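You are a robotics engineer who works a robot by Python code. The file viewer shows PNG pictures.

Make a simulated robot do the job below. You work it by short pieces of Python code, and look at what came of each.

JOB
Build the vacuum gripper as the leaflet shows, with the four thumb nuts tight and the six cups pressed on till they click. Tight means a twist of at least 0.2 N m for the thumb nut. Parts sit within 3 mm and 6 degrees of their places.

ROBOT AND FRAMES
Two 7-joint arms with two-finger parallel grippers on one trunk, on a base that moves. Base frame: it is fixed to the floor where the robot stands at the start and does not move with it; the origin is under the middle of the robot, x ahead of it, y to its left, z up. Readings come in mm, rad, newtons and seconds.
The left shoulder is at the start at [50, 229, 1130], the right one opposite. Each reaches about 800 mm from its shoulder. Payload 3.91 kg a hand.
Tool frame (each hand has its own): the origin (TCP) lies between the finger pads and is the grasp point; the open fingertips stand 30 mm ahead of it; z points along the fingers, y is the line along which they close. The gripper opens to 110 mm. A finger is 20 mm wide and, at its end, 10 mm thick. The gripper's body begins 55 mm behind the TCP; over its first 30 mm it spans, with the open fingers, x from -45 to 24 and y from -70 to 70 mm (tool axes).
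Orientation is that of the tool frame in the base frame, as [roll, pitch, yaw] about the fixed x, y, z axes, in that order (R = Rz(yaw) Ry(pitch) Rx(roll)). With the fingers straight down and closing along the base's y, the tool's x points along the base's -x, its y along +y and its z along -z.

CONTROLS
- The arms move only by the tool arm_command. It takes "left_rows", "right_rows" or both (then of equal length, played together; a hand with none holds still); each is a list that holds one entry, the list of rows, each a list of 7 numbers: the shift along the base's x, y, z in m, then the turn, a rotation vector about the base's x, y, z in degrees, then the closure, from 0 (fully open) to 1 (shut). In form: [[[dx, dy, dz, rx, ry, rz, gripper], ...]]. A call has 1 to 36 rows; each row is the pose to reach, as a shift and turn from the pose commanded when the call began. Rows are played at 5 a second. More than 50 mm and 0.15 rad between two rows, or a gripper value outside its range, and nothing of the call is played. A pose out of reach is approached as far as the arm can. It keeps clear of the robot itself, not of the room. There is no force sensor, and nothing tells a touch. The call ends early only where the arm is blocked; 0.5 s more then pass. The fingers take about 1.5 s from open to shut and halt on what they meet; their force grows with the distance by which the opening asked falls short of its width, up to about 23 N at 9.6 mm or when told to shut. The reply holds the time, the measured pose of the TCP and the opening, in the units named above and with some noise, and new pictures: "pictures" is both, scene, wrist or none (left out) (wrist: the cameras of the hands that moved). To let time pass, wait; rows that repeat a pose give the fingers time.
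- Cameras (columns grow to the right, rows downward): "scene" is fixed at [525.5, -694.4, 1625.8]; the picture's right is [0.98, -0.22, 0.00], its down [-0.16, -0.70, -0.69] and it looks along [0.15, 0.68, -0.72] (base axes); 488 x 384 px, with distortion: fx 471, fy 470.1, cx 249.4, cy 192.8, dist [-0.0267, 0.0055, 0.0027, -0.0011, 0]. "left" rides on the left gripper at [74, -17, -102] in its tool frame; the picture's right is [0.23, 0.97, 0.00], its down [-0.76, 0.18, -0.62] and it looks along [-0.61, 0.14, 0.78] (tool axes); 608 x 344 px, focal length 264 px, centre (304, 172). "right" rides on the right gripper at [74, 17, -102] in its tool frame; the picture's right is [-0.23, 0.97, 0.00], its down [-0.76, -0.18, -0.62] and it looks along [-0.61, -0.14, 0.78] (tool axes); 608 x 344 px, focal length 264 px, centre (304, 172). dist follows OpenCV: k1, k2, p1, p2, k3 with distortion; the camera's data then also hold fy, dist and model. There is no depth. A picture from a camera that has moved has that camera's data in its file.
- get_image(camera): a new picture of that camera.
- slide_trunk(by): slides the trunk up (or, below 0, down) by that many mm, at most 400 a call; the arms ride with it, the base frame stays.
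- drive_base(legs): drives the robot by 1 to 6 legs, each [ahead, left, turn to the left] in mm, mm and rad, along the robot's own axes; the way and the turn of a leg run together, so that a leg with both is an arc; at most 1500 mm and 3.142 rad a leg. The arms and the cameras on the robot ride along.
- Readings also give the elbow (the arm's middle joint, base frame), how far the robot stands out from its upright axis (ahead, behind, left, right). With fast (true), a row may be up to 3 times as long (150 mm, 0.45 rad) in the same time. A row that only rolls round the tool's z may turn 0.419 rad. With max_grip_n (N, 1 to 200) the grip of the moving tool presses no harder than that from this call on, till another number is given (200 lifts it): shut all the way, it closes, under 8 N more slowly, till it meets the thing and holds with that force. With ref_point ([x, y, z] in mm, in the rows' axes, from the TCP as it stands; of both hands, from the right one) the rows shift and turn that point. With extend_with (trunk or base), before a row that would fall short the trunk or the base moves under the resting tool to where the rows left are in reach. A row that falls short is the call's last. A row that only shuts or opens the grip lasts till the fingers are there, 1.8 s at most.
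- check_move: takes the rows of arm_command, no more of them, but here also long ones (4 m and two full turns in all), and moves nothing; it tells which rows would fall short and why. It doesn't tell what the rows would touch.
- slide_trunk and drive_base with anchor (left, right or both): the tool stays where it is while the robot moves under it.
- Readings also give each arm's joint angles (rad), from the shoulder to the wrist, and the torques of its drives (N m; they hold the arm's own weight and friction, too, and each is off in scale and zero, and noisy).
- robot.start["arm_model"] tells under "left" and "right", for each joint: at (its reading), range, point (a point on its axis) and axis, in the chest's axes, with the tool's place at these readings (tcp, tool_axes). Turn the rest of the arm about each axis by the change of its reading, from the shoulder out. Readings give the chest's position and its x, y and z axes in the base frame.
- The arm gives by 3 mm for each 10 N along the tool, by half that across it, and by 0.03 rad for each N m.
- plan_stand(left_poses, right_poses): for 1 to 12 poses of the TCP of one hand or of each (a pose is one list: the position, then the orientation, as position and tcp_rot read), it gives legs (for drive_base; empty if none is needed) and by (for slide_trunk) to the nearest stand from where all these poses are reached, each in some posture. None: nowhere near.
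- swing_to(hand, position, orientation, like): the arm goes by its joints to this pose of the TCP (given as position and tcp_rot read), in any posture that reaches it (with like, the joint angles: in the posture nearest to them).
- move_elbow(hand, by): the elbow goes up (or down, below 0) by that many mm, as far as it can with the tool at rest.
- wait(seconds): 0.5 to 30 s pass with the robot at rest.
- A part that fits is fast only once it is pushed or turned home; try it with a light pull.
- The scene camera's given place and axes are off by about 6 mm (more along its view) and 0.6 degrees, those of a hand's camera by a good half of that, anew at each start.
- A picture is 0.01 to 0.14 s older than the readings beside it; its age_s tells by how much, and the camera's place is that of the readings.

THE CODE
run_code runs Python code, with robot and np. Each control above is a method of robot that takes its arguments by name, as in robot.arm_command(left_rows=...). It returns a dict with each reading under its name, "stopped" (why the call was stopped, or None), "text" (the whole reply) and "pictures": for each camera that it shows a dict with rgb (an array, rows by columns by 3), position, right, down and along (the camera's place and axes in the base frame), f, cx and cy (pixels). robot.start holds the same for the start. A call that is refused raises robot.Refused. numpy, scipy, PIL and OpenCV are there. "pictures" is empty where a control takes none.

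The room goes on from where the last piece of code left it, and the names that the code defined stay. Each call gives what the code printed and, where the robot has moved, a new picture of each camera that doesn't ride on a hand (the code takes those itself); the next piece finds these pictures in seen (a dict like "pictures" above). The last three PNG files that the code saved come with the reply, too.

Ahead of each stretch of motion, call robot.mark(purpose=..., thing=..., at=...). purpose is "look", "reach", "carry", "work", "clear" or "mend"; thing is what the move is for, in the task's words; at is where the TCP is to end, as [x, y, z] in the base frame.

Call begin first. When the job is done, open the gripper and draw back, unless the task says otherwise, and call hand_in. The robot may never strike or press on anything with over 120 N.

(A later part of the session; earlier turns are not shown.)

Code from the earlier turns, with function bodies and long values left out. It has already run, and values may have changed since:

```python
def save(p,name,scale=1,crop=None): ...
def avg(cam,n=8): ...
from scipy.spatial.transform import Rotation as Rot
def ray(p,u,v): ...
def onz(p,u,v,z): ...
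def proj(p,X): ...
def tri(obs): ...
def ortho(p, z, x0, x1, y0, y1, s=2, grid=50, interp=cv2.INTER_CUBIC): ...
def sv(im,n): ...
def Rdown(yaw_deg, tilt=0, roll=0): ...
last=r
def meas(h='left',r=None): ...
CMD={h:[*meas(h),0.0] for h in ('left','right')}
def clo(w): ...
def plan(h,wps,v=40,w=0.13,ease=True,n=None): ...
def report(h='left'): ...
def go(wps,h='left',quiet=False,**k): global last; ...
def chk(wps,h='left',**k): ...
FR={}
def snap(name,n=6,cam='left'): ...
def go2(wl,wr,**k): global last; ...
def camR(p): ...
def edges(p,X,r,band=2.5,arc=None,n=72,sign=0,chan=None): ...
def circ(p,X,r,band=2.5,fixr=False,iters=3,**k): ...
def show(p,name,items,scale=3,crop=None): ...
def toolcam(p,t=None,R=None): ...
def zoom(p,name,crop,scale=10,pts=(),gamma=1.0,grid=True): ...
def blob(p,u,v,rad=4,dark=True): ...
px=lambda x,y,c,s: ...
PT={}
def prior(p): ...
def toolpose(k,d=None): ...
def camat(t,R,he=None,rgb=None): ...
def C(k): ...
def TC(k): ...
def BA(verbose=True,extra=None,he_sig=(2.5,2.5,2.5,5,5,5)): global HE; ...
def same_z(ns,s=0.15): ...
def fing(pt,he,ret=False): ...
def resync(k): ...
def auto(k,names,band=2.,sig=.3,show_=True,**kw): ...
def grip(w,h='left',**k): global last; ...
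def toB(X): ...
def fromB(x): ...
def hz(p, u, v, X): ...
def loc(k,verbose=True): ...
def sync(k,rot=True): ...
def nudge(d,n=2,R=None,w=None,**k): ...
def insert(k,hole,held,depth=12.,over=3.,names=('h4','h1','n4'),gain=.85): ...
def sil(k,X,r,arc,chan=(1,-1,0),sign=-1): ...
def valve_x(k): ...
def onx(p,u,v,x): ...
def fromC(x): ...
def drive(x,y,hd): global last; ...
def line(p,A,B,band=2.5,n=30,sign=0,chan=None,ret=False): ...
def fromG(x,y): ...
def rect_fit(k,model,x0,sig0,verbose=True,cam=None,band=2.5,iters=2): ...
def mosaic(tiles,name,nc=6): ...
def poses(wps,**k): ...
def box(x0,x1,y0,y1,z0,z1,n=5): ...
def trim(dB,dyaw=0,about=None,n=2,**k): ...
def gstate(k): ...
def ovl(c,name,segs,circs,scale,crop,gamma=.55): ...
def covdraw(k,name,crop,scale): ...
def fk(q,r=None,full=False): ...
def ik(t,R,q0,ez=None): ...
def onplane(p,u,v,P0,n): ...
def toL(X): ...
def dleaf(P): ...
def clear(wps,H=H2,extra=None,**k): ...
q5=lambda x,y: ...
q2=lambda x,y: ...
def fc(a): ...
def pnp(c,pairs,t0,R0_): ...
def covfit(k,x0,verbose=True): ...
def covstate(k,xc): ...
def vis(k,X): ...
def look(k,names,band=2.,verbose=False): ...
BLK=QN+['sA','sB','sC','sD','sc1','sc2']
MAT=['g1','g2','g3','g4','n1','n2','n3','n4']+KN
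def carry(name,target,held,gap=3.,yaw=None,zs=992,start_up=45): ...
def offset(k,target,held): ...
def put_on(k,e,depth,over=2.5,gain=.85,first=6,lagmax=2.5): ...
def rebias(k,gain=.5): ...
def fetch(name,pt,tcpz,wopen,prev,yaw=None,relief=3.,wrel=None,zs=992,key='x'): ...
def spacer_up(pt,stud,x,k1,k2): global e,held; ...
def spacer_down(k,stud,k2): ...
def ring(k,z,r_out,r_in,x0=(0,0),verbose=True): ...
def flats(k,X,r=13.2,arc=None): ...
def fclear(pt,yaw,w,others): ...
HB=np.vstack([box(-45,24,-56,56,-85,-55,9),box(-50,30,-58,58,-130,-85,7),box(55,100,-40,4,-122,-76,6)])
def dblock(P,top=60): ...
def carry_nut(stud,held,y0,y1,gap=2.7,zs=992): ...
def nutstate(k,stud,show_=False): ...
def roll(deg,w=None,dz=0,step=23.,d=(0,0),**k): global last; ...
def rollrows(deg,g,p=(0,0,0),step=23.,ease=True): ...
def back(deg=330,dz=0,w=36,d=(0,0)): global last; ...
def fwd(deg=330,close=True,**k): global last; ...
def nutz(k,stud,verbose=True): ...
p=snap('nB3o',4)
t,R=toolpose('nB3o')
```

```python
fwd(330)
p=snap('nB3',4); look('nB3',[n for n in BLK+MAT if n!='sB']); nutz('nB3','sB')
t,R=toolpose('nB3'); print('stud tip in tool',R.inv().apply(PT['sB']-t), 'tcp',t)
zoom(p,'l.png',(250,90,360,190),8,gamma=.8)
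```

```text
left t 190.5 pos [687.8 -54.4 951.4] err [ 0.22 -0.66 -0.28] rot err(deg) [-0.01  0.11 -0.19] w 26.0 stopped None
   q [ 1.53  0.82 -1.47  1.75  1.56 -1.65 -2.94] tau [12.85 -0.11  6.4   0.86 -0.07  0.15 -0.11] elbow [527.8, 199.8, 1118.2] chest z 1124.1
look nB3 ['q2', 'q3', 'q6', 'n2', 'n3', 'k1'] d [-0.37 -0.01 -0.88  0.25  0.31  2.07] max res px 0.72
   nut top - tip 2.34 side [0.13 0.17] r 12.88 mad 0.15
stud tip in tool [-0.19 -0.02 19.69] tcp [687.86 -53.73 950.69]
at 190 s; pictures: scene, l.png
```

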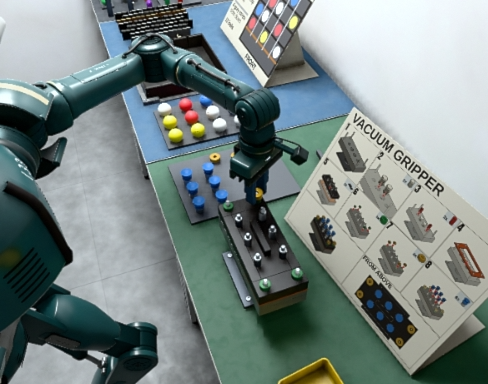

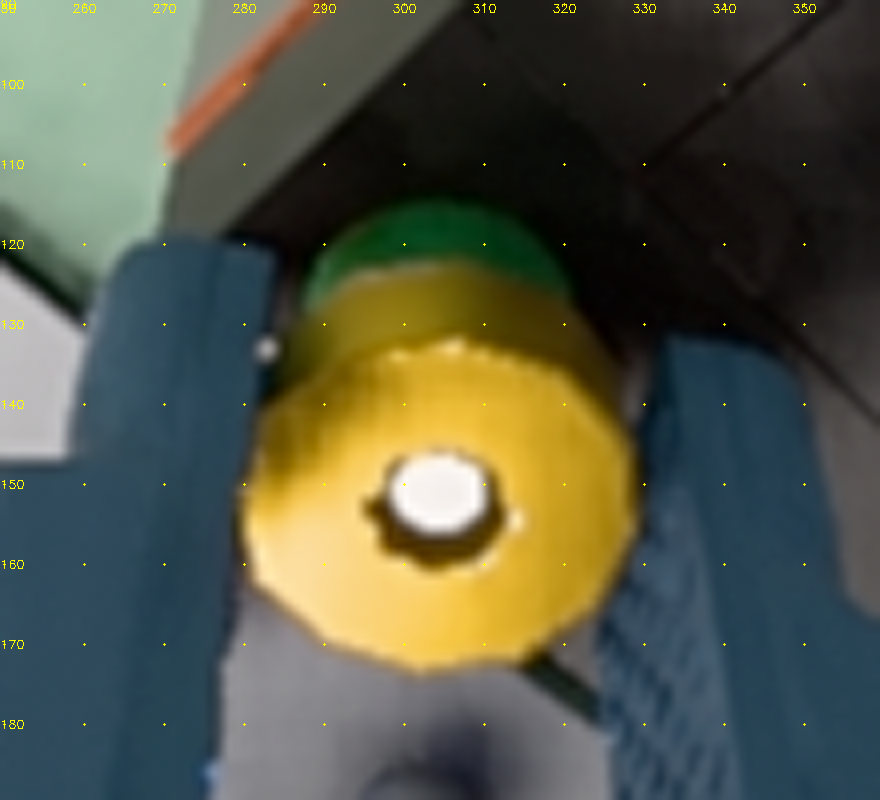

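```python
robot.mark(purpose='work',thing='thumb nut',at=[687.6,-53.7,950.5])
back(330,dz=-1.2)
p=snap('nB4o',4); look('nB4o',[n for n in BLK+MAT if n!='sB']); nutz('nB4o','sB')
t,R=toolpose('nB4o'); print('stud tip in tool',R.inv().apply(PT['sB']-t), 'tcp',t)
zoom(p,'l0.png',(250,90,360,190),8,gamma=.8)
fwd(330)
p=snap('nB4',4); look('nB4',[n for n in BLK+MAT if n!='sB']); nutz('nB4','sB')
t,R=toolpose('nB4'); print('stud tip in tool',R.inv().apply(PT['sB']-t), 'tcp',t)
zoom(p,'l.png',(250,90,360,190),8,gamma=.8)
```

```text
left t 194.7 pos [687.9 -52.8 950. ] err [ 0.32  0.94 -0.48] rot err(deg) [-0.09 -0.17  0.36] w 36.2 stopped None
   q [ 1.5   0.82 -1.43  1.76  1.54 -1.66  2.83] tau [13.11  0.88  6.25  1.58 -0.08  0.22 -0.16] elbow [527.7, 200.8, 1112.6] chest z 1126.6
look nB4o ['q3', 'q6', 'sA', 'k4', 'k5'] d [-0.34 -0.66 -0.17  0.05  0.3   0.36] max res px 0.29
   nut top - tip 2.74 side [0.15 0.07] r 12.71 mad 0.1
stud tip in tool [-0.07 -0.32 19.07] tcp [687.33 -53.67 950.07]
left t 199.0 pos [688.4 -53.8 950.7] err [ 0.82 -0.06  0.22] rot err(deg) [-0.15 -0.17  0.15] w 24.4 stopped None
   q [ 1.51  0.82 -1.45  1.76  1.54 -1.65 -2.94] tau [14.35  0.99  5.97  0.98 -0.49  0.12 -0.4 ] elbow [527.0, 199.9, 1115.4] chest z 1126.7
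look nB4 ['q2', 'q3', 'q6', 'n2', 'n3'] d [-0.31 -0.55 -0.59  0.06  0.29  0.95] max res px 0.66
   nut top - tip 1.5 side [0.16 0.22] r 12.82 mad 0.19
stud tip in tool [-0.89  0.04 18.93] tcp [688.23 -54.18 949.93]
at 199 s; pictures: scene, l0.png, l.png
```

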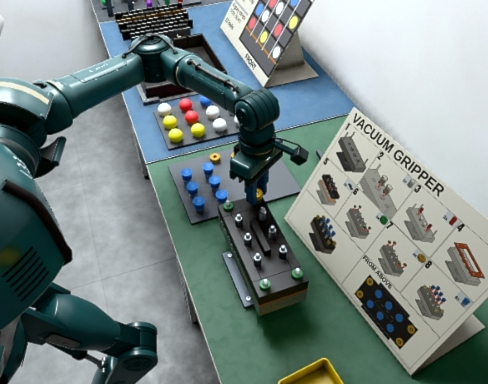

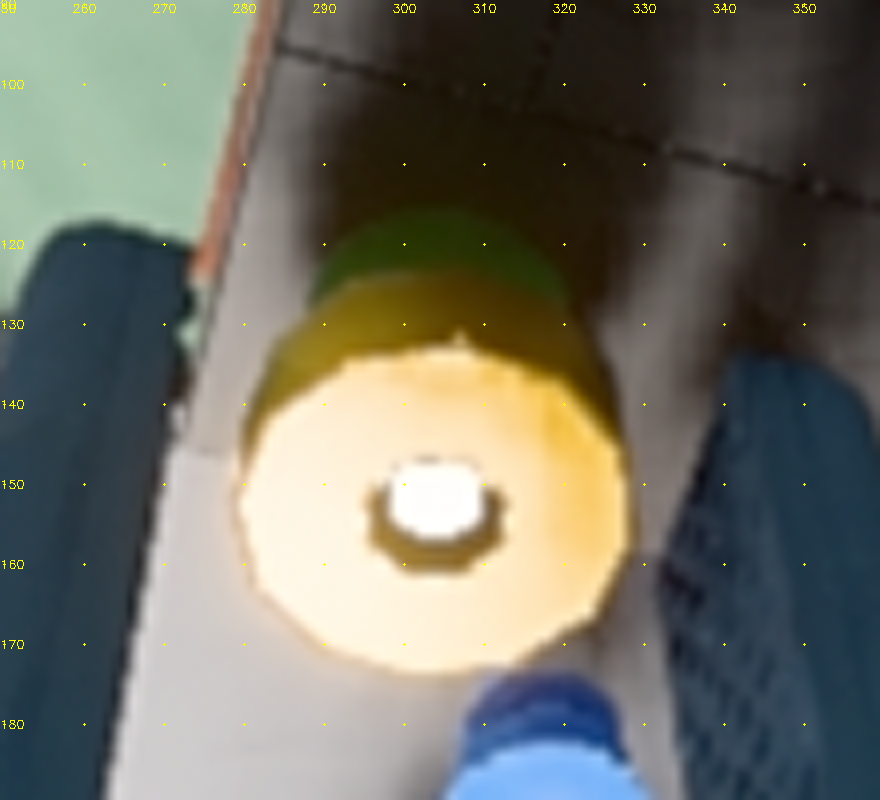

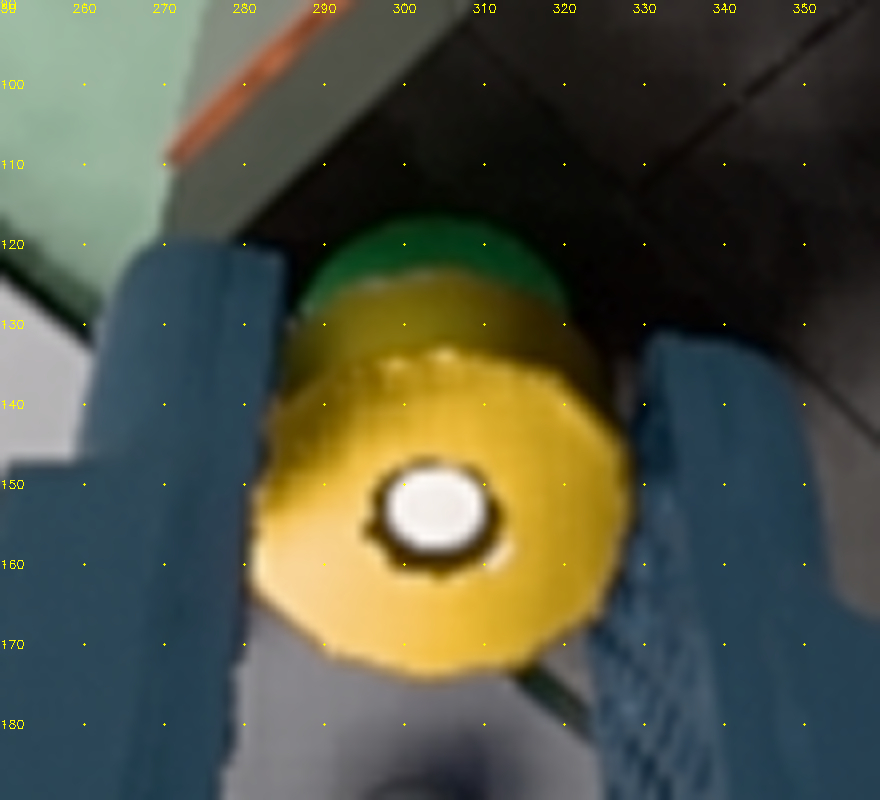

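```python
def nutang(k,stud,zt):
    return flats(k,PT[stud]+[0,0,zt],r=12.8)
print('flat',nutang('nB4','sB',1.5),nutang('nB3','sB',2.4),nutang('nB2','sB',3.6),nutang('nB4o','sB',2.74),nutang('nB3o','sB',3.95),nutang('nB2o','sB',5))
robot.mark(purpose='work',thing='thumb nut',at=[687.6,-53.7,950.5])
back(60)
p=snap('nB5o',4); look('nB5o',[n for n in BLK+MAT if n!='sB']); zt=nutz('nB5o','sB'); print('flat',nutang('nB5o','sB',zt))
zoom(p,'l0.png',(250,90,360,190),8,gamma=.8)
fwd(10)
p=snap('nB5',4); look('nB5',[n for n in BLK+MAT if n!='sB']); zt=nutz('nB5','sB'); print('flat',nutang('nB5','sB',zt))
zoom(p,'l.png',(250,90,360,190),8,gamma=.8)
```

```text
flat (np.float64(5.1), np.float64(0.19)) (np.float64(2.6), np.float64(0.22)) (np.float64(2.5), np.float64(0.14)) (np.float64(2.6), np.float64(0.14)) (np.float64(2.3), np.float64(0.16)) (np.float64(17.3), np.float64(0.14))
left t 200.7 pos [688.1 -53.4 950.8] err [0.52 0.34 0.32] rot err(deg) [ 0.02 -0.29 -0.15] w 36.3 stopped None
   q [ 1.51  0.82 -1.45  1.76  1.54 -1.65 -1.89] tau [13.1   0.8   6.02  1.37 -0.03  0.14 -0.18] elbow [527.1, 199.3, 1115.9] chest z 1127.1
look nB5o ['q1', 'q4', 'q5', 'k4', 'k5'] d [ 0.6  -0.56 -0.37 -0.18 -0.05  0.73] max res px 0.16
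   nut top - tip 1.92 side [-0.05  0.12] r 13.35 mad 0.12
flat (np.float64(4.2), np.float64(0.18))
left t 201.7 pos [688.1 -53.3 950.7] err [0.52 0.44 0.22] rot err(deg) [-0.03 -0.4  -0.06] w 24.5 stopped None
   q [ 1.51  0.82 -1.45  1.76  1.54 -1.65 -2.06] tau [12.74  0.48  6.35  1.07 -0.09  0.21 -0.08] elbow [527.9, 199.9, 1114.0] chest z 1127.1
look nB5 ['q1', 'q2', 'q4', 'q5', 'q6', 'k1', 'k4', 'k5'] d [-0.21 -0.44  0.27  0.4   1.16  2.84] max res px 0.45
   nut top - tip 1.78 side [ 0.02 -0.07] r 13.22 mad 0.15
flat (np.float64(3.9), np.float64(0.1))
at 202 s; pictures: scene, l0.png, l.png
```

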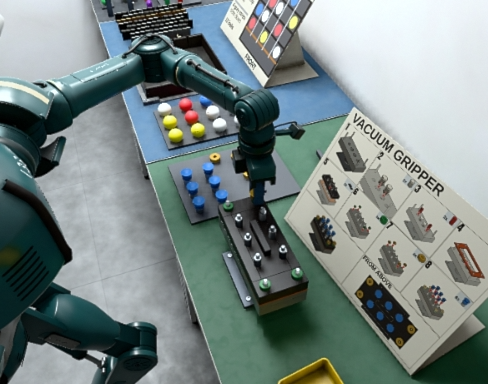

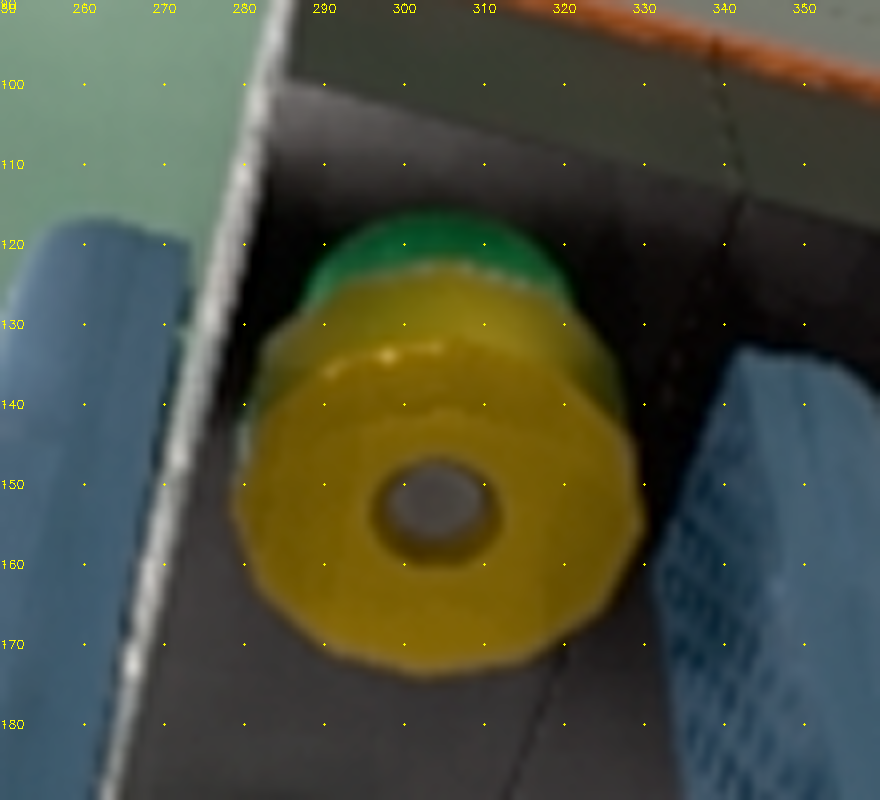

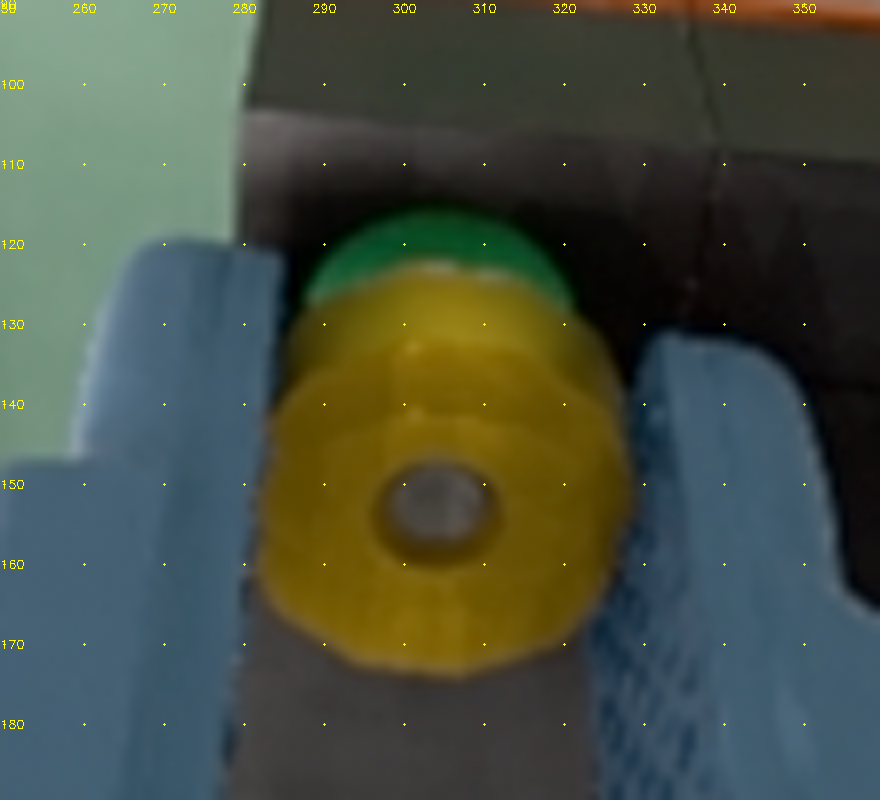

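```python
def twist(deg,k,stud,pic=True):
    fwd(deg,close=False)
    p=snap(k,3); look(k,[n for n in BLK+MAT if n!=stud]); zt=nutz(k,stud); print('   flat',nutang(k,stud,zt),'tau7',last['left_joint torques'][6],'w',last['left_width'])
    if pic: zoom(p,'l.png',(250,90,360,190),8,gamma=.8)
twist(8,'nB6','sB')
```

```text
left t 202.2 pos [688.3 -53.3 950.7] err [0.72 0.44 0.22] rot err(deg) [-0.05 -0.11  0.84] w 24.5 stopped None
   q [ 1.51  0.82 -1.45  1.76  1.54 -1.65 -2.19] tau [12.99  0.31  6.11  1.85 -0.11  0.11 -0.57] elbow [524.4, 197.6, 1114.5] chest z 1127.1
look nB6 ['q1', 'q4', 'q5', 'q6', 'k1', 'k5'] d [ 0.37 -0.94 -0.52 -0.1   0.46  1.96] max res px 0.63
   nut top - tip 1.77 side [ 0.02 -0.17] r 13.22 mad 0.16
   flat (np.float64(1.3), np.float64(0.16)) tau7 -0.57 w 24.5
at 202 s; pictures: scene, l.png
```

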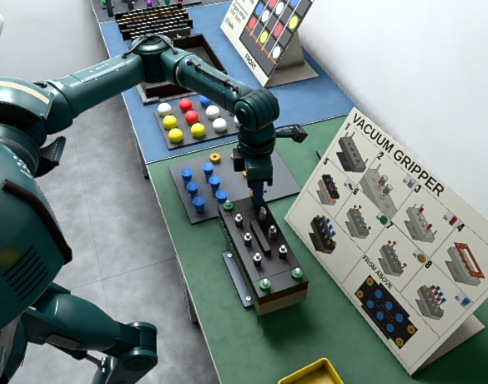

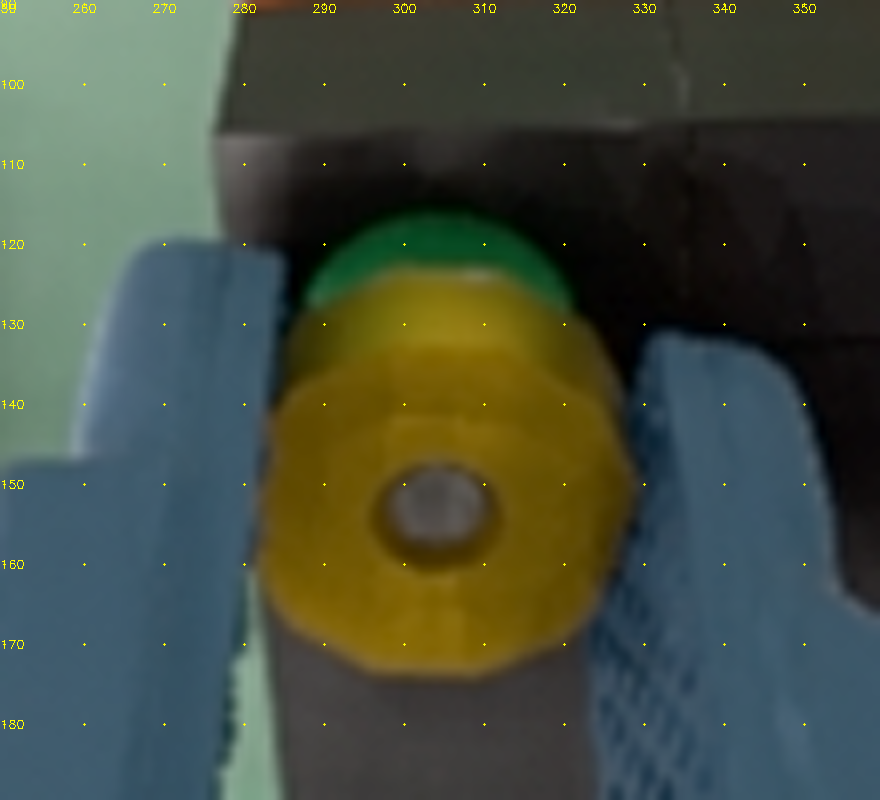

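```python
print(np.array(HB).shape, np.array(HB).min(0), np.array(HB).max(0))
print(BLK,MAT)
for s in ['sA','sB','sC','sD']:
    d=[dleaf(Rdown(y).apply(HB)+[*PT[s][:2],950.]).min() for y in range(0,360,10)]
    print(s,PT[s],'leaflet clearance',round(min(d),1),'at yaw',10*int(np.argmin(d)))
oth={'n1':[('n2',13.5,10),('k6',14.5,14),('k3',14.5,14)],'n2':[('n1',13.5,10)],'n3':[('n2',13.5,10)]}
pins=[(n,2.5,10) for n in PT if n[0]=='p' and len(n)==2]
print({n[0]:PT[n[0]] for n in pins})
for n in ['n1','n2','n3']:
    print(n,[(y,fclear(n,y,37,oth[n]+pins)) for y in range(-150,31,15)])
```

```text
(1288, 3) [ -50.  -58. -130.] [100.  58. -55.]
['q1', 'q2', 'q3', 'q4', 'q5', 'q6', 'sA', 'sB', 'sC', 'sD', 'sc1', 'sc2'] ['n1', 'n2', 'n3', 'k1', 'k2', 'k3', 'k4', 'k5', 'k6']
sA [626.45 -62.2  931.  ] leaflet clearance 138.0 at yaw 170
sB [687.69 -53.55 930.99] leaflet clearance 85.1 at yaw 170
sC [ 654.42 -260.26  931.  ] leaflet clearance 163.8 at yaw 170
sD [ 715.87 -251.64  931.01] leaflet clearance 110.7 at yaw 170
{'p1': array([738.85,  59.82, 813.23]), 'p2': array([731.49, 108.93, 813.36]), 'p3': array([723.59, 158.47, 813.31]), 'p4': array([716.25, 208.11, 813.37])}
n1 [(-150, np.float64(20.0)), (-135, np.float64(14.0)), (-120, np.float64(10.9)), (-105, np.float64(12.1)), (-90, np.float64(12.1)), (-75, np.float64(11.0)), (-60, np.float64(14.1)), (-45, np.float64(12.3)), (-30, np.float64(13.4)), (-15, np.float64(12.8)), (0, np.float64(12.9)), (15, np.float64(17.6)), (30, np.float64(20.0))]
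n2 [(-150, np.float64(10.5)), (-135, np.float64(11.6)), (-120, np.float64(10.0)), (-105, np.float64(11.3)), (-90, np.float64(6.1)), (-75, np.float64(-0.2)), (-60, np.float64(-2.5)), (-45, np.float64(-2.4)), (-30, np.float64(-2.5)), (-15, np.float64(3.8)), (0, np.float64(9.3)), (15, np.float64(11.1)), (30, np.float64(10.5))]
n3 [(-150, np.float64(-0.7)), (-135, np.float64(-2.5)), (-120, np.float64(-2.5)), (-105, np.float64(-2.5)), (-90, np.float64(-1.0)), (-75, np.float64(4.1)), (-60, np.float64(9.6)), (-45, np.float64(8.4)), (-30, np.float64(8.1)), (-15, np.float64(9.0)), (0, np.float64(7.3)), (15, np.float64(4.4)), (30, np.float64(-0.7))]
at 202 s; pictures: none, as the robot has not moved
```

```python
def yawpath(pts,y0,y1,f0=0.,f1=1.):
    """pts: list of (pos,width|None,v|None); yaw spread over the path length between fractions f0..f1"""
    P=np.array([CMD['left'][0]]+[p[0] for p in pts],float); s=np.r_[0,np.cumsum(np.linalg.norm(np.diff(P,axis=0),axis=1))]; s/=s[-1]
    out=[]
    for p,si in zip(pts,s[1:]):
        y=y0+(y1-y0)*np.clip((si-f0)/(f1-f0),0,1)
        out.append((np.array(p[0],float),Rdown(y),p[1] if len(p)>1 else None,p[2] if len(p)>2 and p[2] else 40))
    return out
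def fetch2(name,pt,tcpz,wopen,prev,y0,y1,zs=992,key='x',wrel=None,dry=False,lm=None):
    c0=CMD['left'][0].copy(); g=PT[pt].copy(); g[2]=tcpz
    d=g[:2]-c0[:2]; L=np.linalg.norm(d); f=np.clip((20-c0[1])/(g[1]-c0[1]),.3,.85)
    pts=[([*c0[:2],max(c0[2]+24,zs-18)],wrel,22),([*(c0[:2]+d/L*30),zs],),([*(c0[:2]+f*d),zs-5],wopen),(g+[*(-d/L*8),62],),(g+[0,0,38],None,25),(g+[0,0,9],None,16),(g,None,6)]
    P=np.array([c0]+[p[0] for p in pts],float); tot=np.linalg.norm(np.diff(P,axis=0),axis=1).sum()
    wps=yawpath(pts,y0,y1,0,1-38/tot)
    if dry: chk(wps); clear(wps); return wps
    robot.mark(purpose='clear',thing=prev,at=[c0[0],c0[1],zs])
    if wrel is not None: grip(wrel)
    robot.mark(purpose='reach',thing=name,at=list(g))
    go(wps)
    snap(key); look(key,lm or MAT); t,Rt=toolpose(key); x=Rt.inv().apply(PT[pt]-t); print(pt,'in tool',x); return x
print(np.degrees((CMD['left'][1]*Rdown(-188).inv()).as_rotvec()))
w=fetch2('thumb nut','n1',841.5,37,'thumb nut',-188,-80,wrel=37,dry=True)
```

```text
[-0.  0. -0.]
21 rows: every row is in reach
(hand-leaflet, forearm axis-leaflet, wall, lowest z, ik err): [(93, 237, 347, 924, 0), (98, 242, 348, 934, 0), (104, 247, 350, 945, 0), (114, 252, 354, 956, 0), (118, 254, 356, 960, 0), (129, 255, 359, 958, 0), (130, 257, 363, 954, 0), (132, 257, 369, 944, 0), (138, 260, 376, 935, 0), (148, 263, 385, 926, 0), (158, 268, 394, 916, 0), (169, 275, 393, 907, 0), (173, 283, 394, 897, 0), (182, 292, 396, 888, 0), (194, 302, 398, 879, 0), (205, 308, 402, 865, 0), (209, 306, 402, 846, 0), (207, 302, 402, 830, 0), (205, 298, 402, 818, 0), (204, 297, 402, 813, 0), (204, 296, 402, 811, 0)]
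q end [ 1.29  1.44 -1.57  1.77  1.48 -1.31 -0.91]
at 202 s; pictures: scene
```

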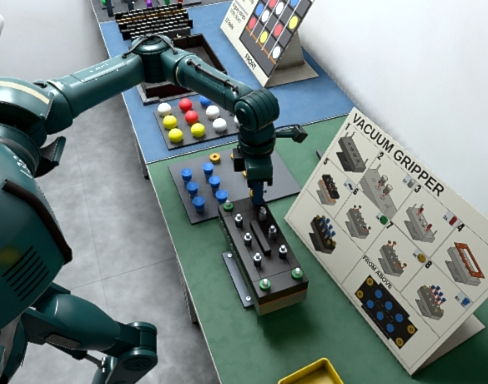

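```python
x=fetch2('thumb nut','n1',841.5,37,'thumb nut',-188,-80,wrel=37,key='n1a')
save(FR['n1a'],'l.png',2)
```

```text
left t 202.7 pos [687.2 -53.5 949. ] err [-0.38  0.24 -1.48] rot err(deg) [-0.07 -0.22 -0.19] w 37.2 stopped None
   q [ 1.51  0.82 -1.45  1.76  1.54 -1.65 -2.21] tau [13.01  0.66  6.2   1.12  0.    0.17 -0.14] elbow [526.1, 200.0, 1113.8] chest z 1127.1
left t 207.0 pos [641.3 195.7 842. ] err [ 0.95 -1.13  0.5 ] rot err(deg) [-0.06  0.32 -0.13] w 37.2 stopped None
   q [ 1.29  1.44 -1.56  1.76  1.48 -1.32 -0.92] tau [ 7.37  2.9   6.04  1.47 -0.02  0.24 -0.19] elbow [376.1, 311.1, 1106.1] chest z 1125.5
look n1a ['n1'] d [-0.18  0.5  -0.34  0.05  0.02 -0.  ] max res px 0.2
n1 in tool [ 0.25 -0.83 19.44]
at 207 s; pictures: scene, l.png
```

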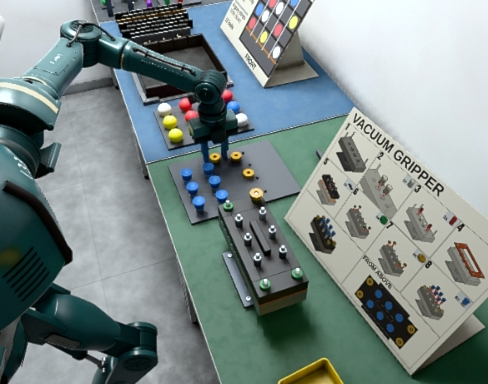

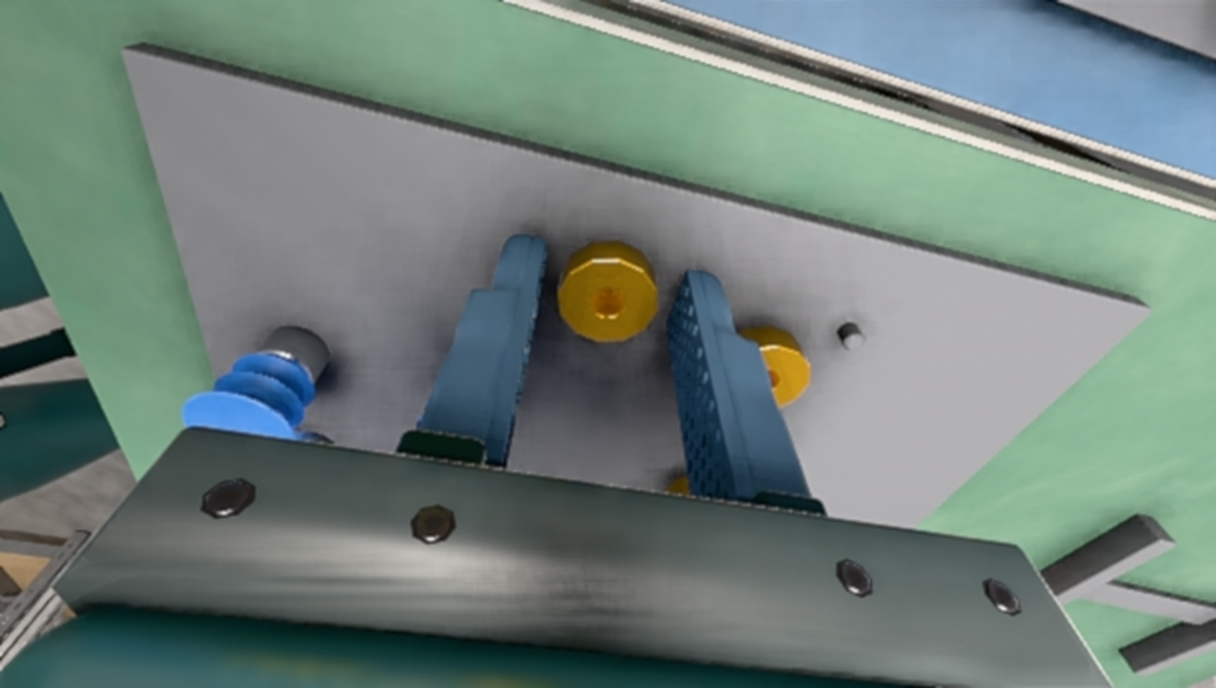

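```python
grip(0); MAT.remove('n1'); snap('n1b'); X=ring('n1b',19.4,13.,4.3); held=np.array([X[0],X[1],19.4+13.7]); print(held)
def carry_nut2(stud,held,y0,y1,gap=2.7,zs=992,dry=False):
    R=Rdown(y1); tg=PT[stud]+[0,0,gap]-R.apply(held); c0=CMD['left'][0].copy(); d=tg[:2]-c0[:2]; L=np.linalg.norm(d)
    f=np.clip((c0[1]-20)/(c0[1]-tg[1]),.15,.55)
    pts=[(c0+[0,0,55],None,22),([*(c0[:2]+f*d),zs-4],),([*(tg[:2]-d/L*12),zs],),(tg+[0,0,14],None,22),(tg,None,7)]
    P=np.array([c0]+[p[0] for p in pts],float); tot=np.linalg.norm(np.diff(P,axis=0),axis=1).sum()
    wps=yawpath(pts,y0,y1,20/tot,1-14/tot)
    rr=chk(wps); assert 'every row' in rr['text']
    if dry: clear(wps); return
    robot.mark(purpose='carry',thing='thumb nut',at=list(tg)); go(wps)
carry_nut2('sC',held,-80,87,dry=True)
zoom(FR['n1b'],'l.png',(250,90,360,190),8,gamma=.8)
```

```text
left t 207.8 pos [639.4 197.4 841.7] err [-0.95  0.57  0.2 ] rot err(deg) [-0.06  0.32 -0.13] w 24.0 stopped None
   q [ 1.29  1.44 -1.56  1.77  1.48 -1.32 -0.92] tau [ 8.46  2.56  5.77  1.34 -0.07  0.2  -0.15] elbow [371.8, 316.8, 1111.5] chest z 1125.5
ring n1b hole [-0.62 -0.1  19.4 ] 3.33 0.12 outer [-0.28 -0.25] 0.08 NOT USED
[ 0.   0.  33.1]
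27 rows: every row is in reach
(hand-leaflet, forearm axis-leaflet, wall, lowest z, ik err): [(206, 298, 401, 818, 0), (212, 304, 398, 838, 0), (219, 310, 395, 860, 0), (214, 305, 393, 874, 0), (205, 296, 392, 885, 0), (198, 289, 392, 895, 0), (191, 284, 394, 906, 0), (185, 280, 397, 916, 0), (179, 278, 401, 927, 0), (173, 278, 406, 938, 0), (169, 279, 413, 948, 0), (168, 282, 421, 958, 0), (165, 282, 430, 958, 0), (165, 283, 434, 958, 0), (167, 287, 430, 959, 0), (169, 292, 426, 959, 0), (171, 297, 424, 959, 0), (173, 301, 423, 960, 0), (176, 303, 424, 960, 0), (179, 305, 425, 960, 0), (182, 306, 428, 961, 0), (186, 308, 433, 961, 0), (191, 310, 438, 961, 0), (191, 310, 444, 954, 0), (187, 307, 446, 945, 0), (184, 305, 446, 939, 0), (183, 304, 446, 936, 0)]
q end [ 1.59  0.24 -1.5   1.5   1.58 -1.65  2.92]
at 208 s; pictures: scene, l.png
```

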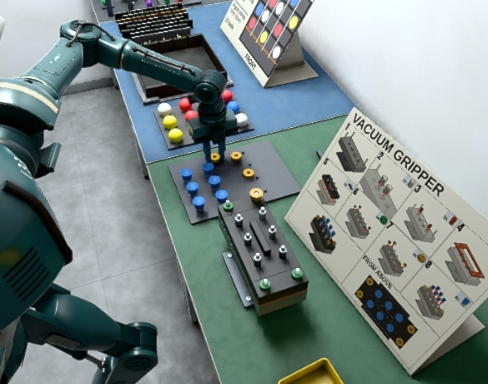

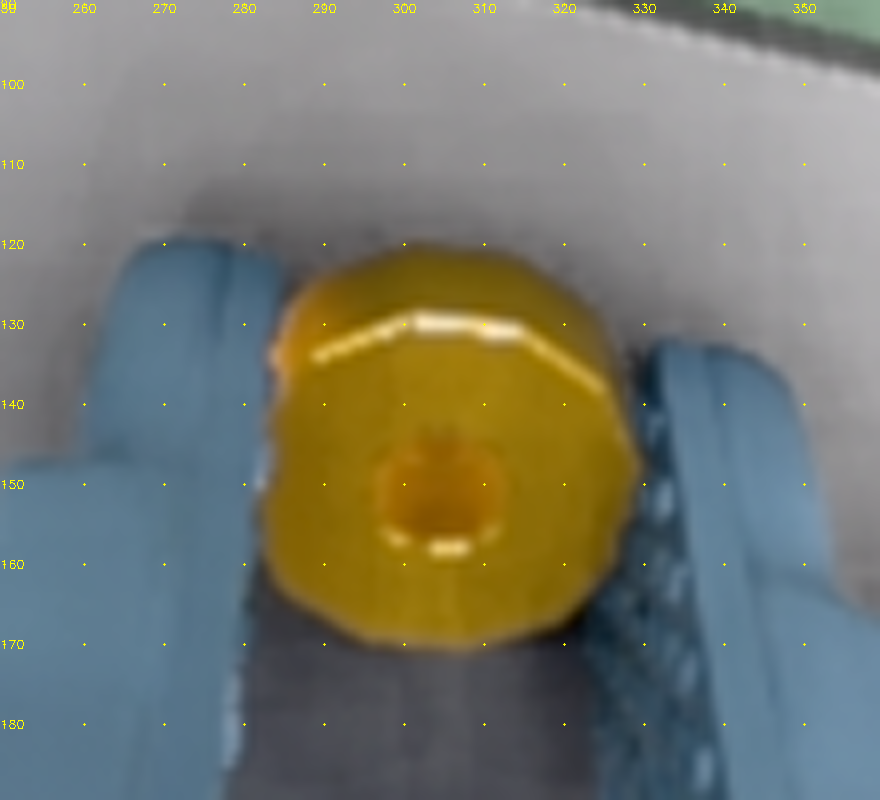

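```python
held=np.array([0,-.2,33.1]); BLK=[n for n in BLK if n!='sB']
carry_nut2('sC',held,-80,87)
p=snap('n1c'); look('n1c',[n for n in BLK if n!='sC']+MAT,verbose=True); X=ring('n1c',19.4,13.2,4.3); e=offset('n1c',PT['sC'],held)
save(p,'l.png',2); zoom(p,'l0.png',(250,90,360,190),8,gamma=.8)
```

```text
27 rows: every row is in reach
left t 213.8 pos [ 654.9 -260.7  965.9] err [ 0.68 -0.45 -0.9 ] rot err(deg) [-0.3  -0.25 -0.05] w 24.0 stopped None
   q [ 1.6   0.24 -1.51  1.5   1.59 -1.64  2.92] tau [15.16  0.82  6.1   0.59  0.    0.19 -0.15] elbow [584.2, 33.8, 1134.6] chest z 1124.4
   q1 [0.23 0.51] 6.67 0.09 59 False
   q4 [ 0.03 -0.1 ] 7.04 0.11 60 True
   sD [-0.    0.09] 3.29 0.05 72 True
   sc1 [-0.99 -0.63] 4.61 0.13 31 False
   sc2 [-6.69 -0.43] 10.58 0.19 41 False
look n1c ['q4', 'sD'] d [-0.06 -0.16 -0.05  0.    0.04 -0.03] max res px 0.14
ring n1c hole [ 0.08 -0.17 19.4 ] 4.48 0.15 outer [ 0.21 -0.1 ] 0.1 NOT USED
held - target [ 0.47 -0.61  1.81] tilt [-0.38 -0.04 78.84]
at 214 s; pictures: scene, l.png, l0.png
```

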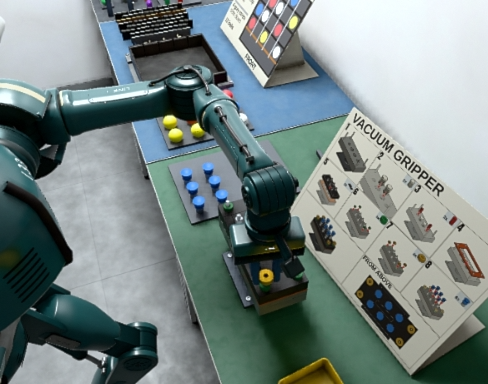

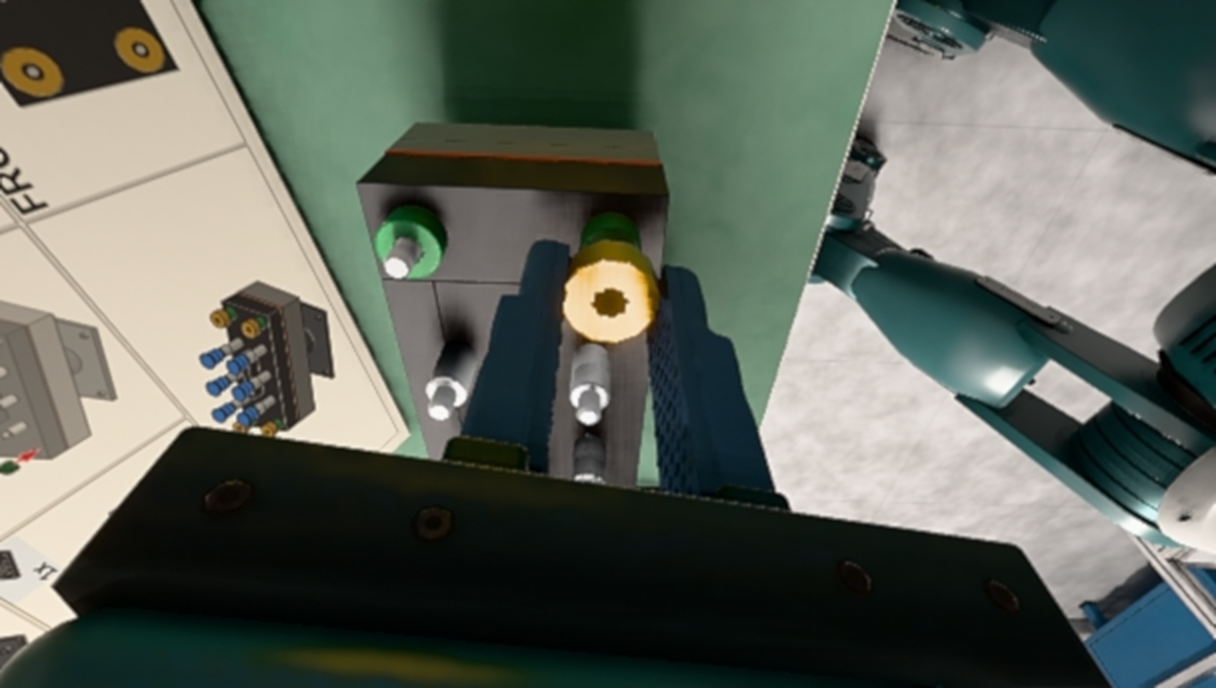

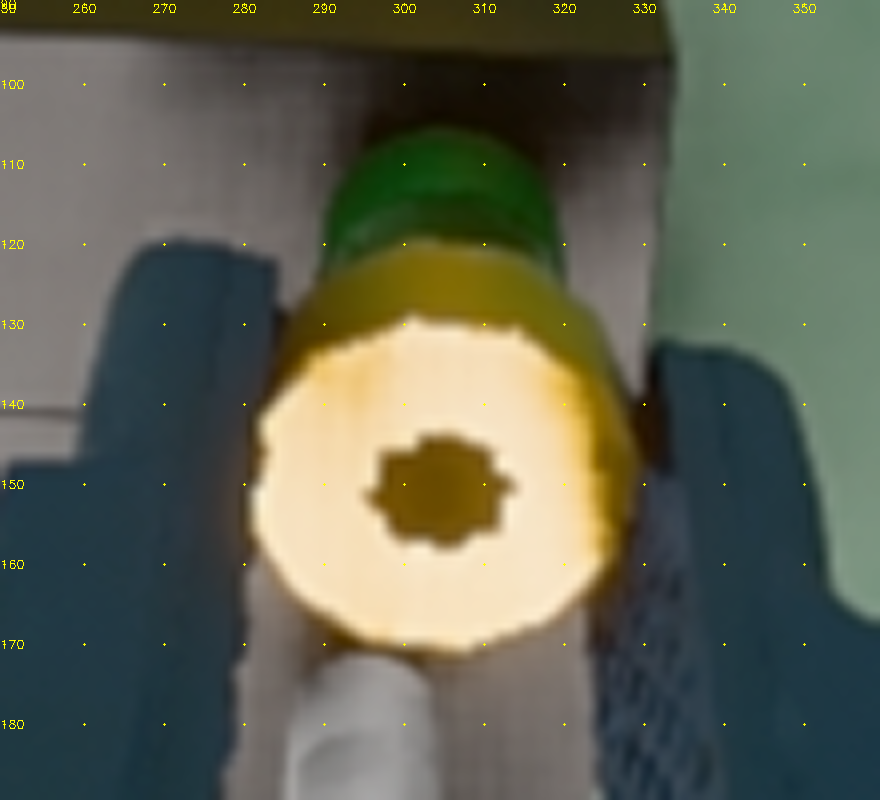

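```python
held=np.array([.1,-.17,33.1]); e=offset('n1c',PT['sC'],held)
def lower_nut(e,gain=.8,depth=10.6):
    c=CMD['left'][0]+[-gain*e[0],-gain*e[1],0]; z0=c[2]-e[2]
    robot.mark(purpose='carry',thing='thumb nut',at=[c[0],c[1],z0-7.6])
    go([([c[0],c[1],z0+1.],None,None,.9),([c[0],c[1],z0-2],None,None,3),([c[0],c[1],z0-depth],None,None,4)],ease=False)
lower_nut(e)
e=nutstate('n1d','sC',True); nutz('n1d','sC')
```

```text
held - target [ 0.44 -0.71  1.81] tilt [-0.38 -0.04 78.84]
left t 214.9 pos [ 653.1 -260.7  956.8] err [-0.76 -1.02  2.42] rot err(deg) [-0.3  -0.25 -0.05] w 24.0 stopped None
   q [ 1.58  0.25 -1.52  1.51  1.58 -1.62  2.92] tau [13.24  0.14  4.76  0.91 -0.15  0.3  -0.04] elbow [584.5, 33.3, 1129.4] chest z 1124.5
look n1d ['q4', 'sD'] d [ 0.25 -0.4  -0.28 -0.19  0.03 -0.06] max res px 0.21
   nut bottom - tip [-0.17 -0.15 -7.54] z lag 2.18 tau7 -0.04 q7 2.923 w 24.0
   nut top - tip 6.26 side [-0.23 -0.04] r 12.78 mad 0.16
at 215 s; pictures: scene, l.png
```

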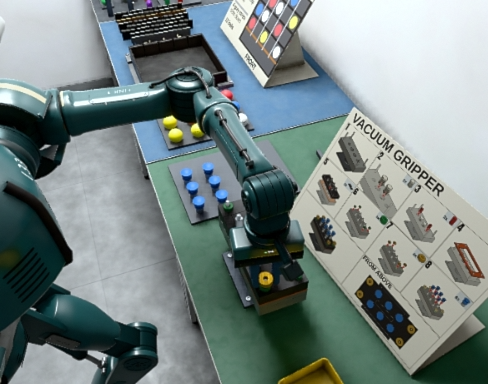

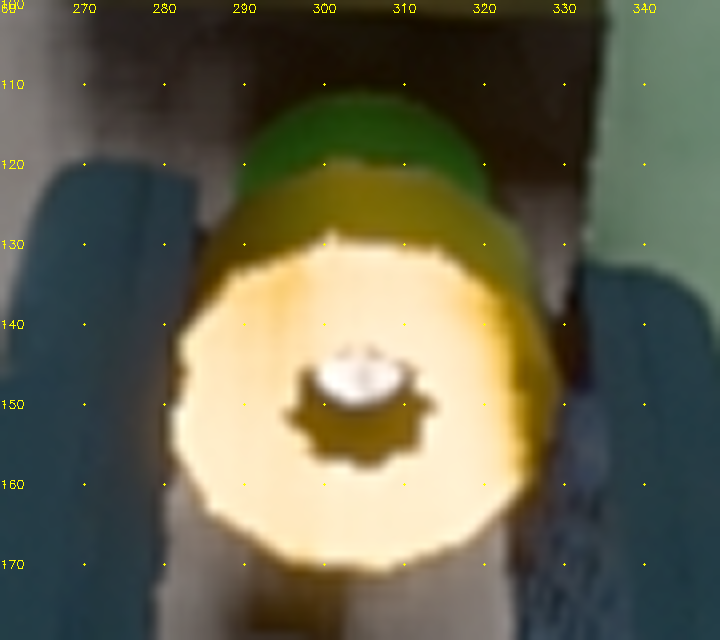

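```python
def state(k,stud):
    p=snap(k,3); look(k,[n for n in BLK+MAT if n!=stud]); zt=nutz(k,stud); t,R=toolpose(k)
    print('   stud - tcp',PT[stud]-t,'tau7',last['left_joint torques'][6],'w',last['left_width'])
    return zt,PT[stud]-t
def strokes(stud,key):
    c=CMD['left'][0]; robot.mark(purpose='work',thing='thumb nut',at=[c[0],c[1],c[2]-3])
    d=np.zeros(2)
    for i in range(3):
        fwd(315,close=i>0)
        if last['stopped'] or last['left_joint torques'][6]<-.36: print('early resistance'); return False
        if i==0:
            zt,_=state(key+'s0',stud)
            if zt>5.75: print('nut did not advance'); return False
        back(315,dz=-1.1 if i else 0,d=tuple(d))
        zt,o=state(key+'o%d'%i,stud); d=np.clip(.6*o[:2],-.8,.8)
    return True
ok=strokes('sC','nC'); print(ok)
zoom(FR['nCo2'] if ok else snap('x'),'l.png',(250,90,360,190),8,gamma=.8)
```

```text
left t 218.3 pos [ 653.9 -259.   954.2] err [ 0.04  0.68 -0.18] rot err(deg) [-0.14  0.07 -0.07] w 24.0 stopped None
   q [ 1.56  0.24 -1.5   1.5   1.55 -1.64 -2.58] tau [13.09 -0.29  4.97  1.37 -0.04  0.11 -0.15] elbow [585.7, 30.4, 1123.4] chest z 1126.8
look nCs0 ['q5', 'sD', 'n3'] d [ 0.2  -0.36  0.21  0.27  0.21  1.46] max res px 0.47
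   nut top - tip 4.89 side [0.13 0.19] r 12.98 mad 0.15
   stud - tcp [  0.35  -0.44 -23.76] tau7 -0.15 w 24.0
left t 222.1 pos [ 654.2 -258.7  954.1] err [ 0.34  0.98 -0.28] rot err(deg) [ 0.    0.03 -0.05] w 36.3 stopped None
   q [ 1.58  0.24 -1.51  1.5   1.58 -1.63  2.92] tau [14.77  0.56  5.97  0.8  -0.06  0.14 -0.08] elbow [585.4, 30.9, 1124.1] chest z 1123.0
look nCo0 ['q1', 'sD'] d [ 0.47 -0.96 -0.11  0.03  0.18 -0.43] max res px 0.6
   nut top - tip 5.32 side [0.16 0.03] r 12.77 mad 0.14
   stud - tcp [  0.15  -0.53 -23.73] tau7 -0.08 w 36.3
left t 225.9 pos [ 654.4 -260.3  953.3] err [ 0.54 -0.62 -1.08] rot err(deg) [ 0.02 -0.03 -0.13] w 24.5 stopped None
   q [ 1.57  0.24 -1.51  1.5   1.57 -1.63 -2.58] tau [14.65  0.49  6.19  0.96 -0.04  0.21 -0.1 ] elbow [584.7, 32.2, 1127.2] chest z 1126.3
left t 230.0 pos [ 653.6 -259.5  955. ] err [-0.36  0.5   1.72] rot err(deg) [-0.05  0.15  0.07] w 36.3 stopped None
   q [ 1.57  0.24 -1.52  1.5   1.57 -1.62  2.92] tau [15.1  -0.16  6.12  1.13 -0.03  0.16 -0.1 ] elbow [584.7, 32.2, 1127.2] chest z 1126.0
look nCo1 ['q1', 'sD'] d [ 0.11 -1.53 -0.91 -0.2   0.15 -0.25] max res px 0.29
   nut top - tip 4.09 side [-0.02 -0.  ] r 12.81 mad 0.12
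   stud - tcp [  0.41   0.43 -22.32] tau7 -0.1 w 36.3
left t 233.8 pos [ 653.5 -260.9  952.5] err [-0.46 -0.9  -0.78] rot err(deg) [ 0.01 -0.19  0.04] w 24.4 stopped None
   q [ 1.57  0.24 -1.52  1.5   1.57 -1.62 -2.57] tau [14.93 -0.33  6.81  1.34  0.2  -0.03 -0.17] elbow [584.7, 32.2, 1127.2] chest z 1125.8
left t 238.0 pos [ 653.9 -259.3  952.4] err [-0.3   0.44  0.22] rot err(deg) [-0.12 -0.09 -0.05] w 36.4 stopped None
   q [ 1.57  0.25 -1.51  1.51  1.56 -1.62  2.92] tau [14.84 -0.21  6.14  0.76 -0.03  0.31 -0.09] elbow [585.3, 35.0, 1125.4] chest z 1127.2
look nCo2 ['q1', 'sD'] d [ 0.33  0.05  0.09  0.11  0.08 -0.27] max res px 0.24
   nut top - tip 2.87 side [0.04 0.01] r 12.81 mad 0.14
   stud - tcp [  0.09  -0.64 -21.59] tau7 -0.09 w 36.4
True
at 238 s; pictures: scene, l.png
```

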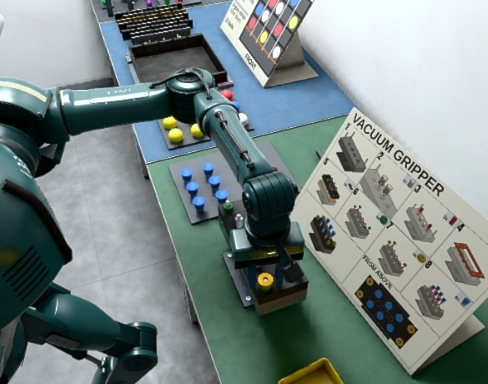

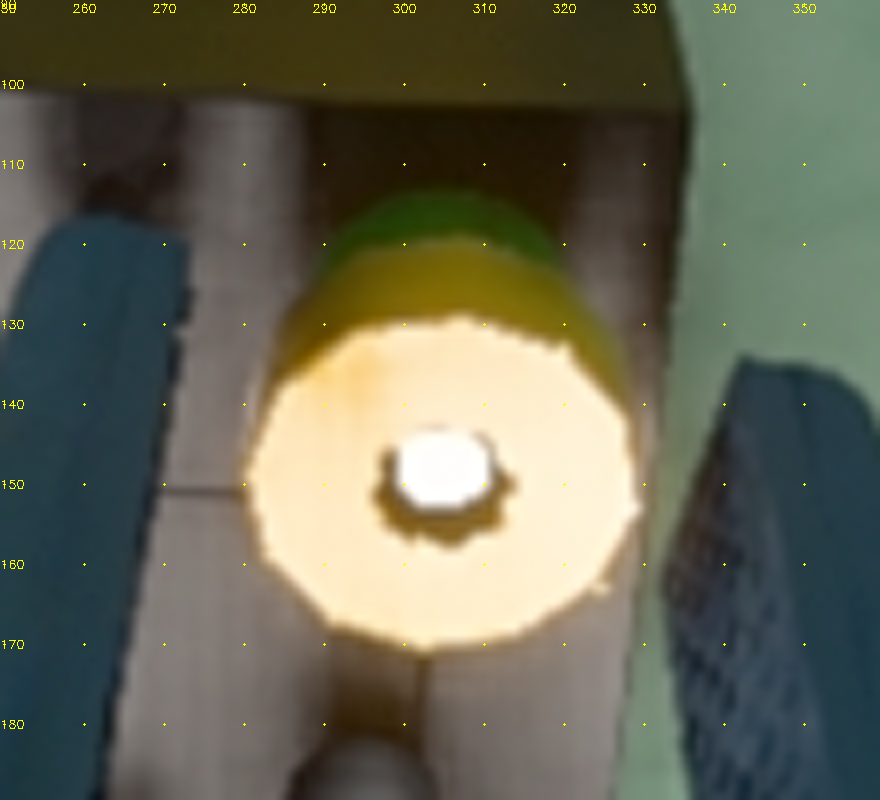

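```python
def finish(stud,key,first=305,step=10,goal=-.48):
    c=CMD['left'][0]; robot.mark(purpose='work',thing='thumb nut',at=[c[0],c[1],c[2]-1])
    fwd(first); tot=first
    while last['left_joint torques'][6]>goal and not last['stopped']:
        room=np.degrees(last['left_joint angles'][6]+2.985)
        if room<3: print('wrist at its end'); break
        s=min(step if last['left_joint torques'][6]>-.27 else 5,room); fwd(s,close=False); tot+=s
    zt,_=state(key,stud); print('last stroke',tot,'flat',nutang(key,stud,zt)); zoom(FR[key],'l.png',(250,90,360,190),8,gamma=.8); return tot
totC=finish('sC','nCf')
```

```text
left t 242.7 pos [ 653.7 -260.1  952.7] err [-0.5  -0.36  0.52] rot err(deg) [ 0.11 -0.01  0.13] w 24.5 stopped None
   q [ 1.57  0.24 -1.52  1.5   1.56 -1.62 -2.4 ] tau [16.6   1.5   6.28  0.97 -0.12 -0.28 -0.17] elbow [587.4, 32.0, 1126.0] chest z 1127.0
left t 243.3 pos [ 653.8 -260.1  952.7] err [-0.4  -0.36  0.52] rot err(deg) [ 0.14 -0.07  0.27] w 24.5 stopped None
   q [ 1.56  0.24 -1.51  1.5   1.56 -1.63 -2.57] tau [15.91  1.28  6.56  0.72 -0.29 -0.27 -0.28] elbow [581.1, 30.6, 1123.3] chest z 1127.0
left t 243.8 pos [ 653.8 -260.   952.7] err [-0.4  -0.26  0.52] rot err(deg) [0.04 0.14 0.57] w 24.5 stopped None
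   q [ 1.56  0.24 -1.51  1.5   1.56 -1.63 -2.65] tau [16.7   1.08  7.32  1.07 -0.18 -0.28 -0.33] elbow [581.1, 30.6, 1123.3] chest z 1127.0
left t 244.2 pos [ 653.8 -259.8  952.7] err [-0.4  -0.06  0.52] rot err(deg) [-0.1   0.05  0.7 ] w 24.5 stopped None
   q [ 1.56  0.24 -1.51  1.5   1.55 -1.63 -2.74] tau [16.45  1.33  7.22  1.04 -0.31 -0.21 -0.38] elbow [582.9, 29.4, 1124.7] chest z 1127.0
left t 244.8 pos [ 653.7 -259.6  952.7] err [-0.5   0.14  0.52] rot err(deg) [-0.35 -0.08  0.55] w 24.6 stopped None
   q [ 1.55  0.25 -1.5   1.51  1.55 -1.63 -2.83] tau [16.23  1.68  7.04  0.99 -0.43 -0.23 -0.53] elbow [585.0, 35.1, 1127.2] chest z 1127.0
look nCf ['q4', 'sD'] d [-0.12 -0.68 -0.19 -0.03  0.1   0.01] max res px 0.3
   nut top - tip 1.78 side [0.11 0.09] r 12.83 mad 0.17
   stud - tcp [  0.35  -0.46 -20.79] tau7 -0.53 w 24.6
last stroke 330 flat (np.float64(20.4), np.float64(0.22))
at 245 s; pictures: scene, l.png
```

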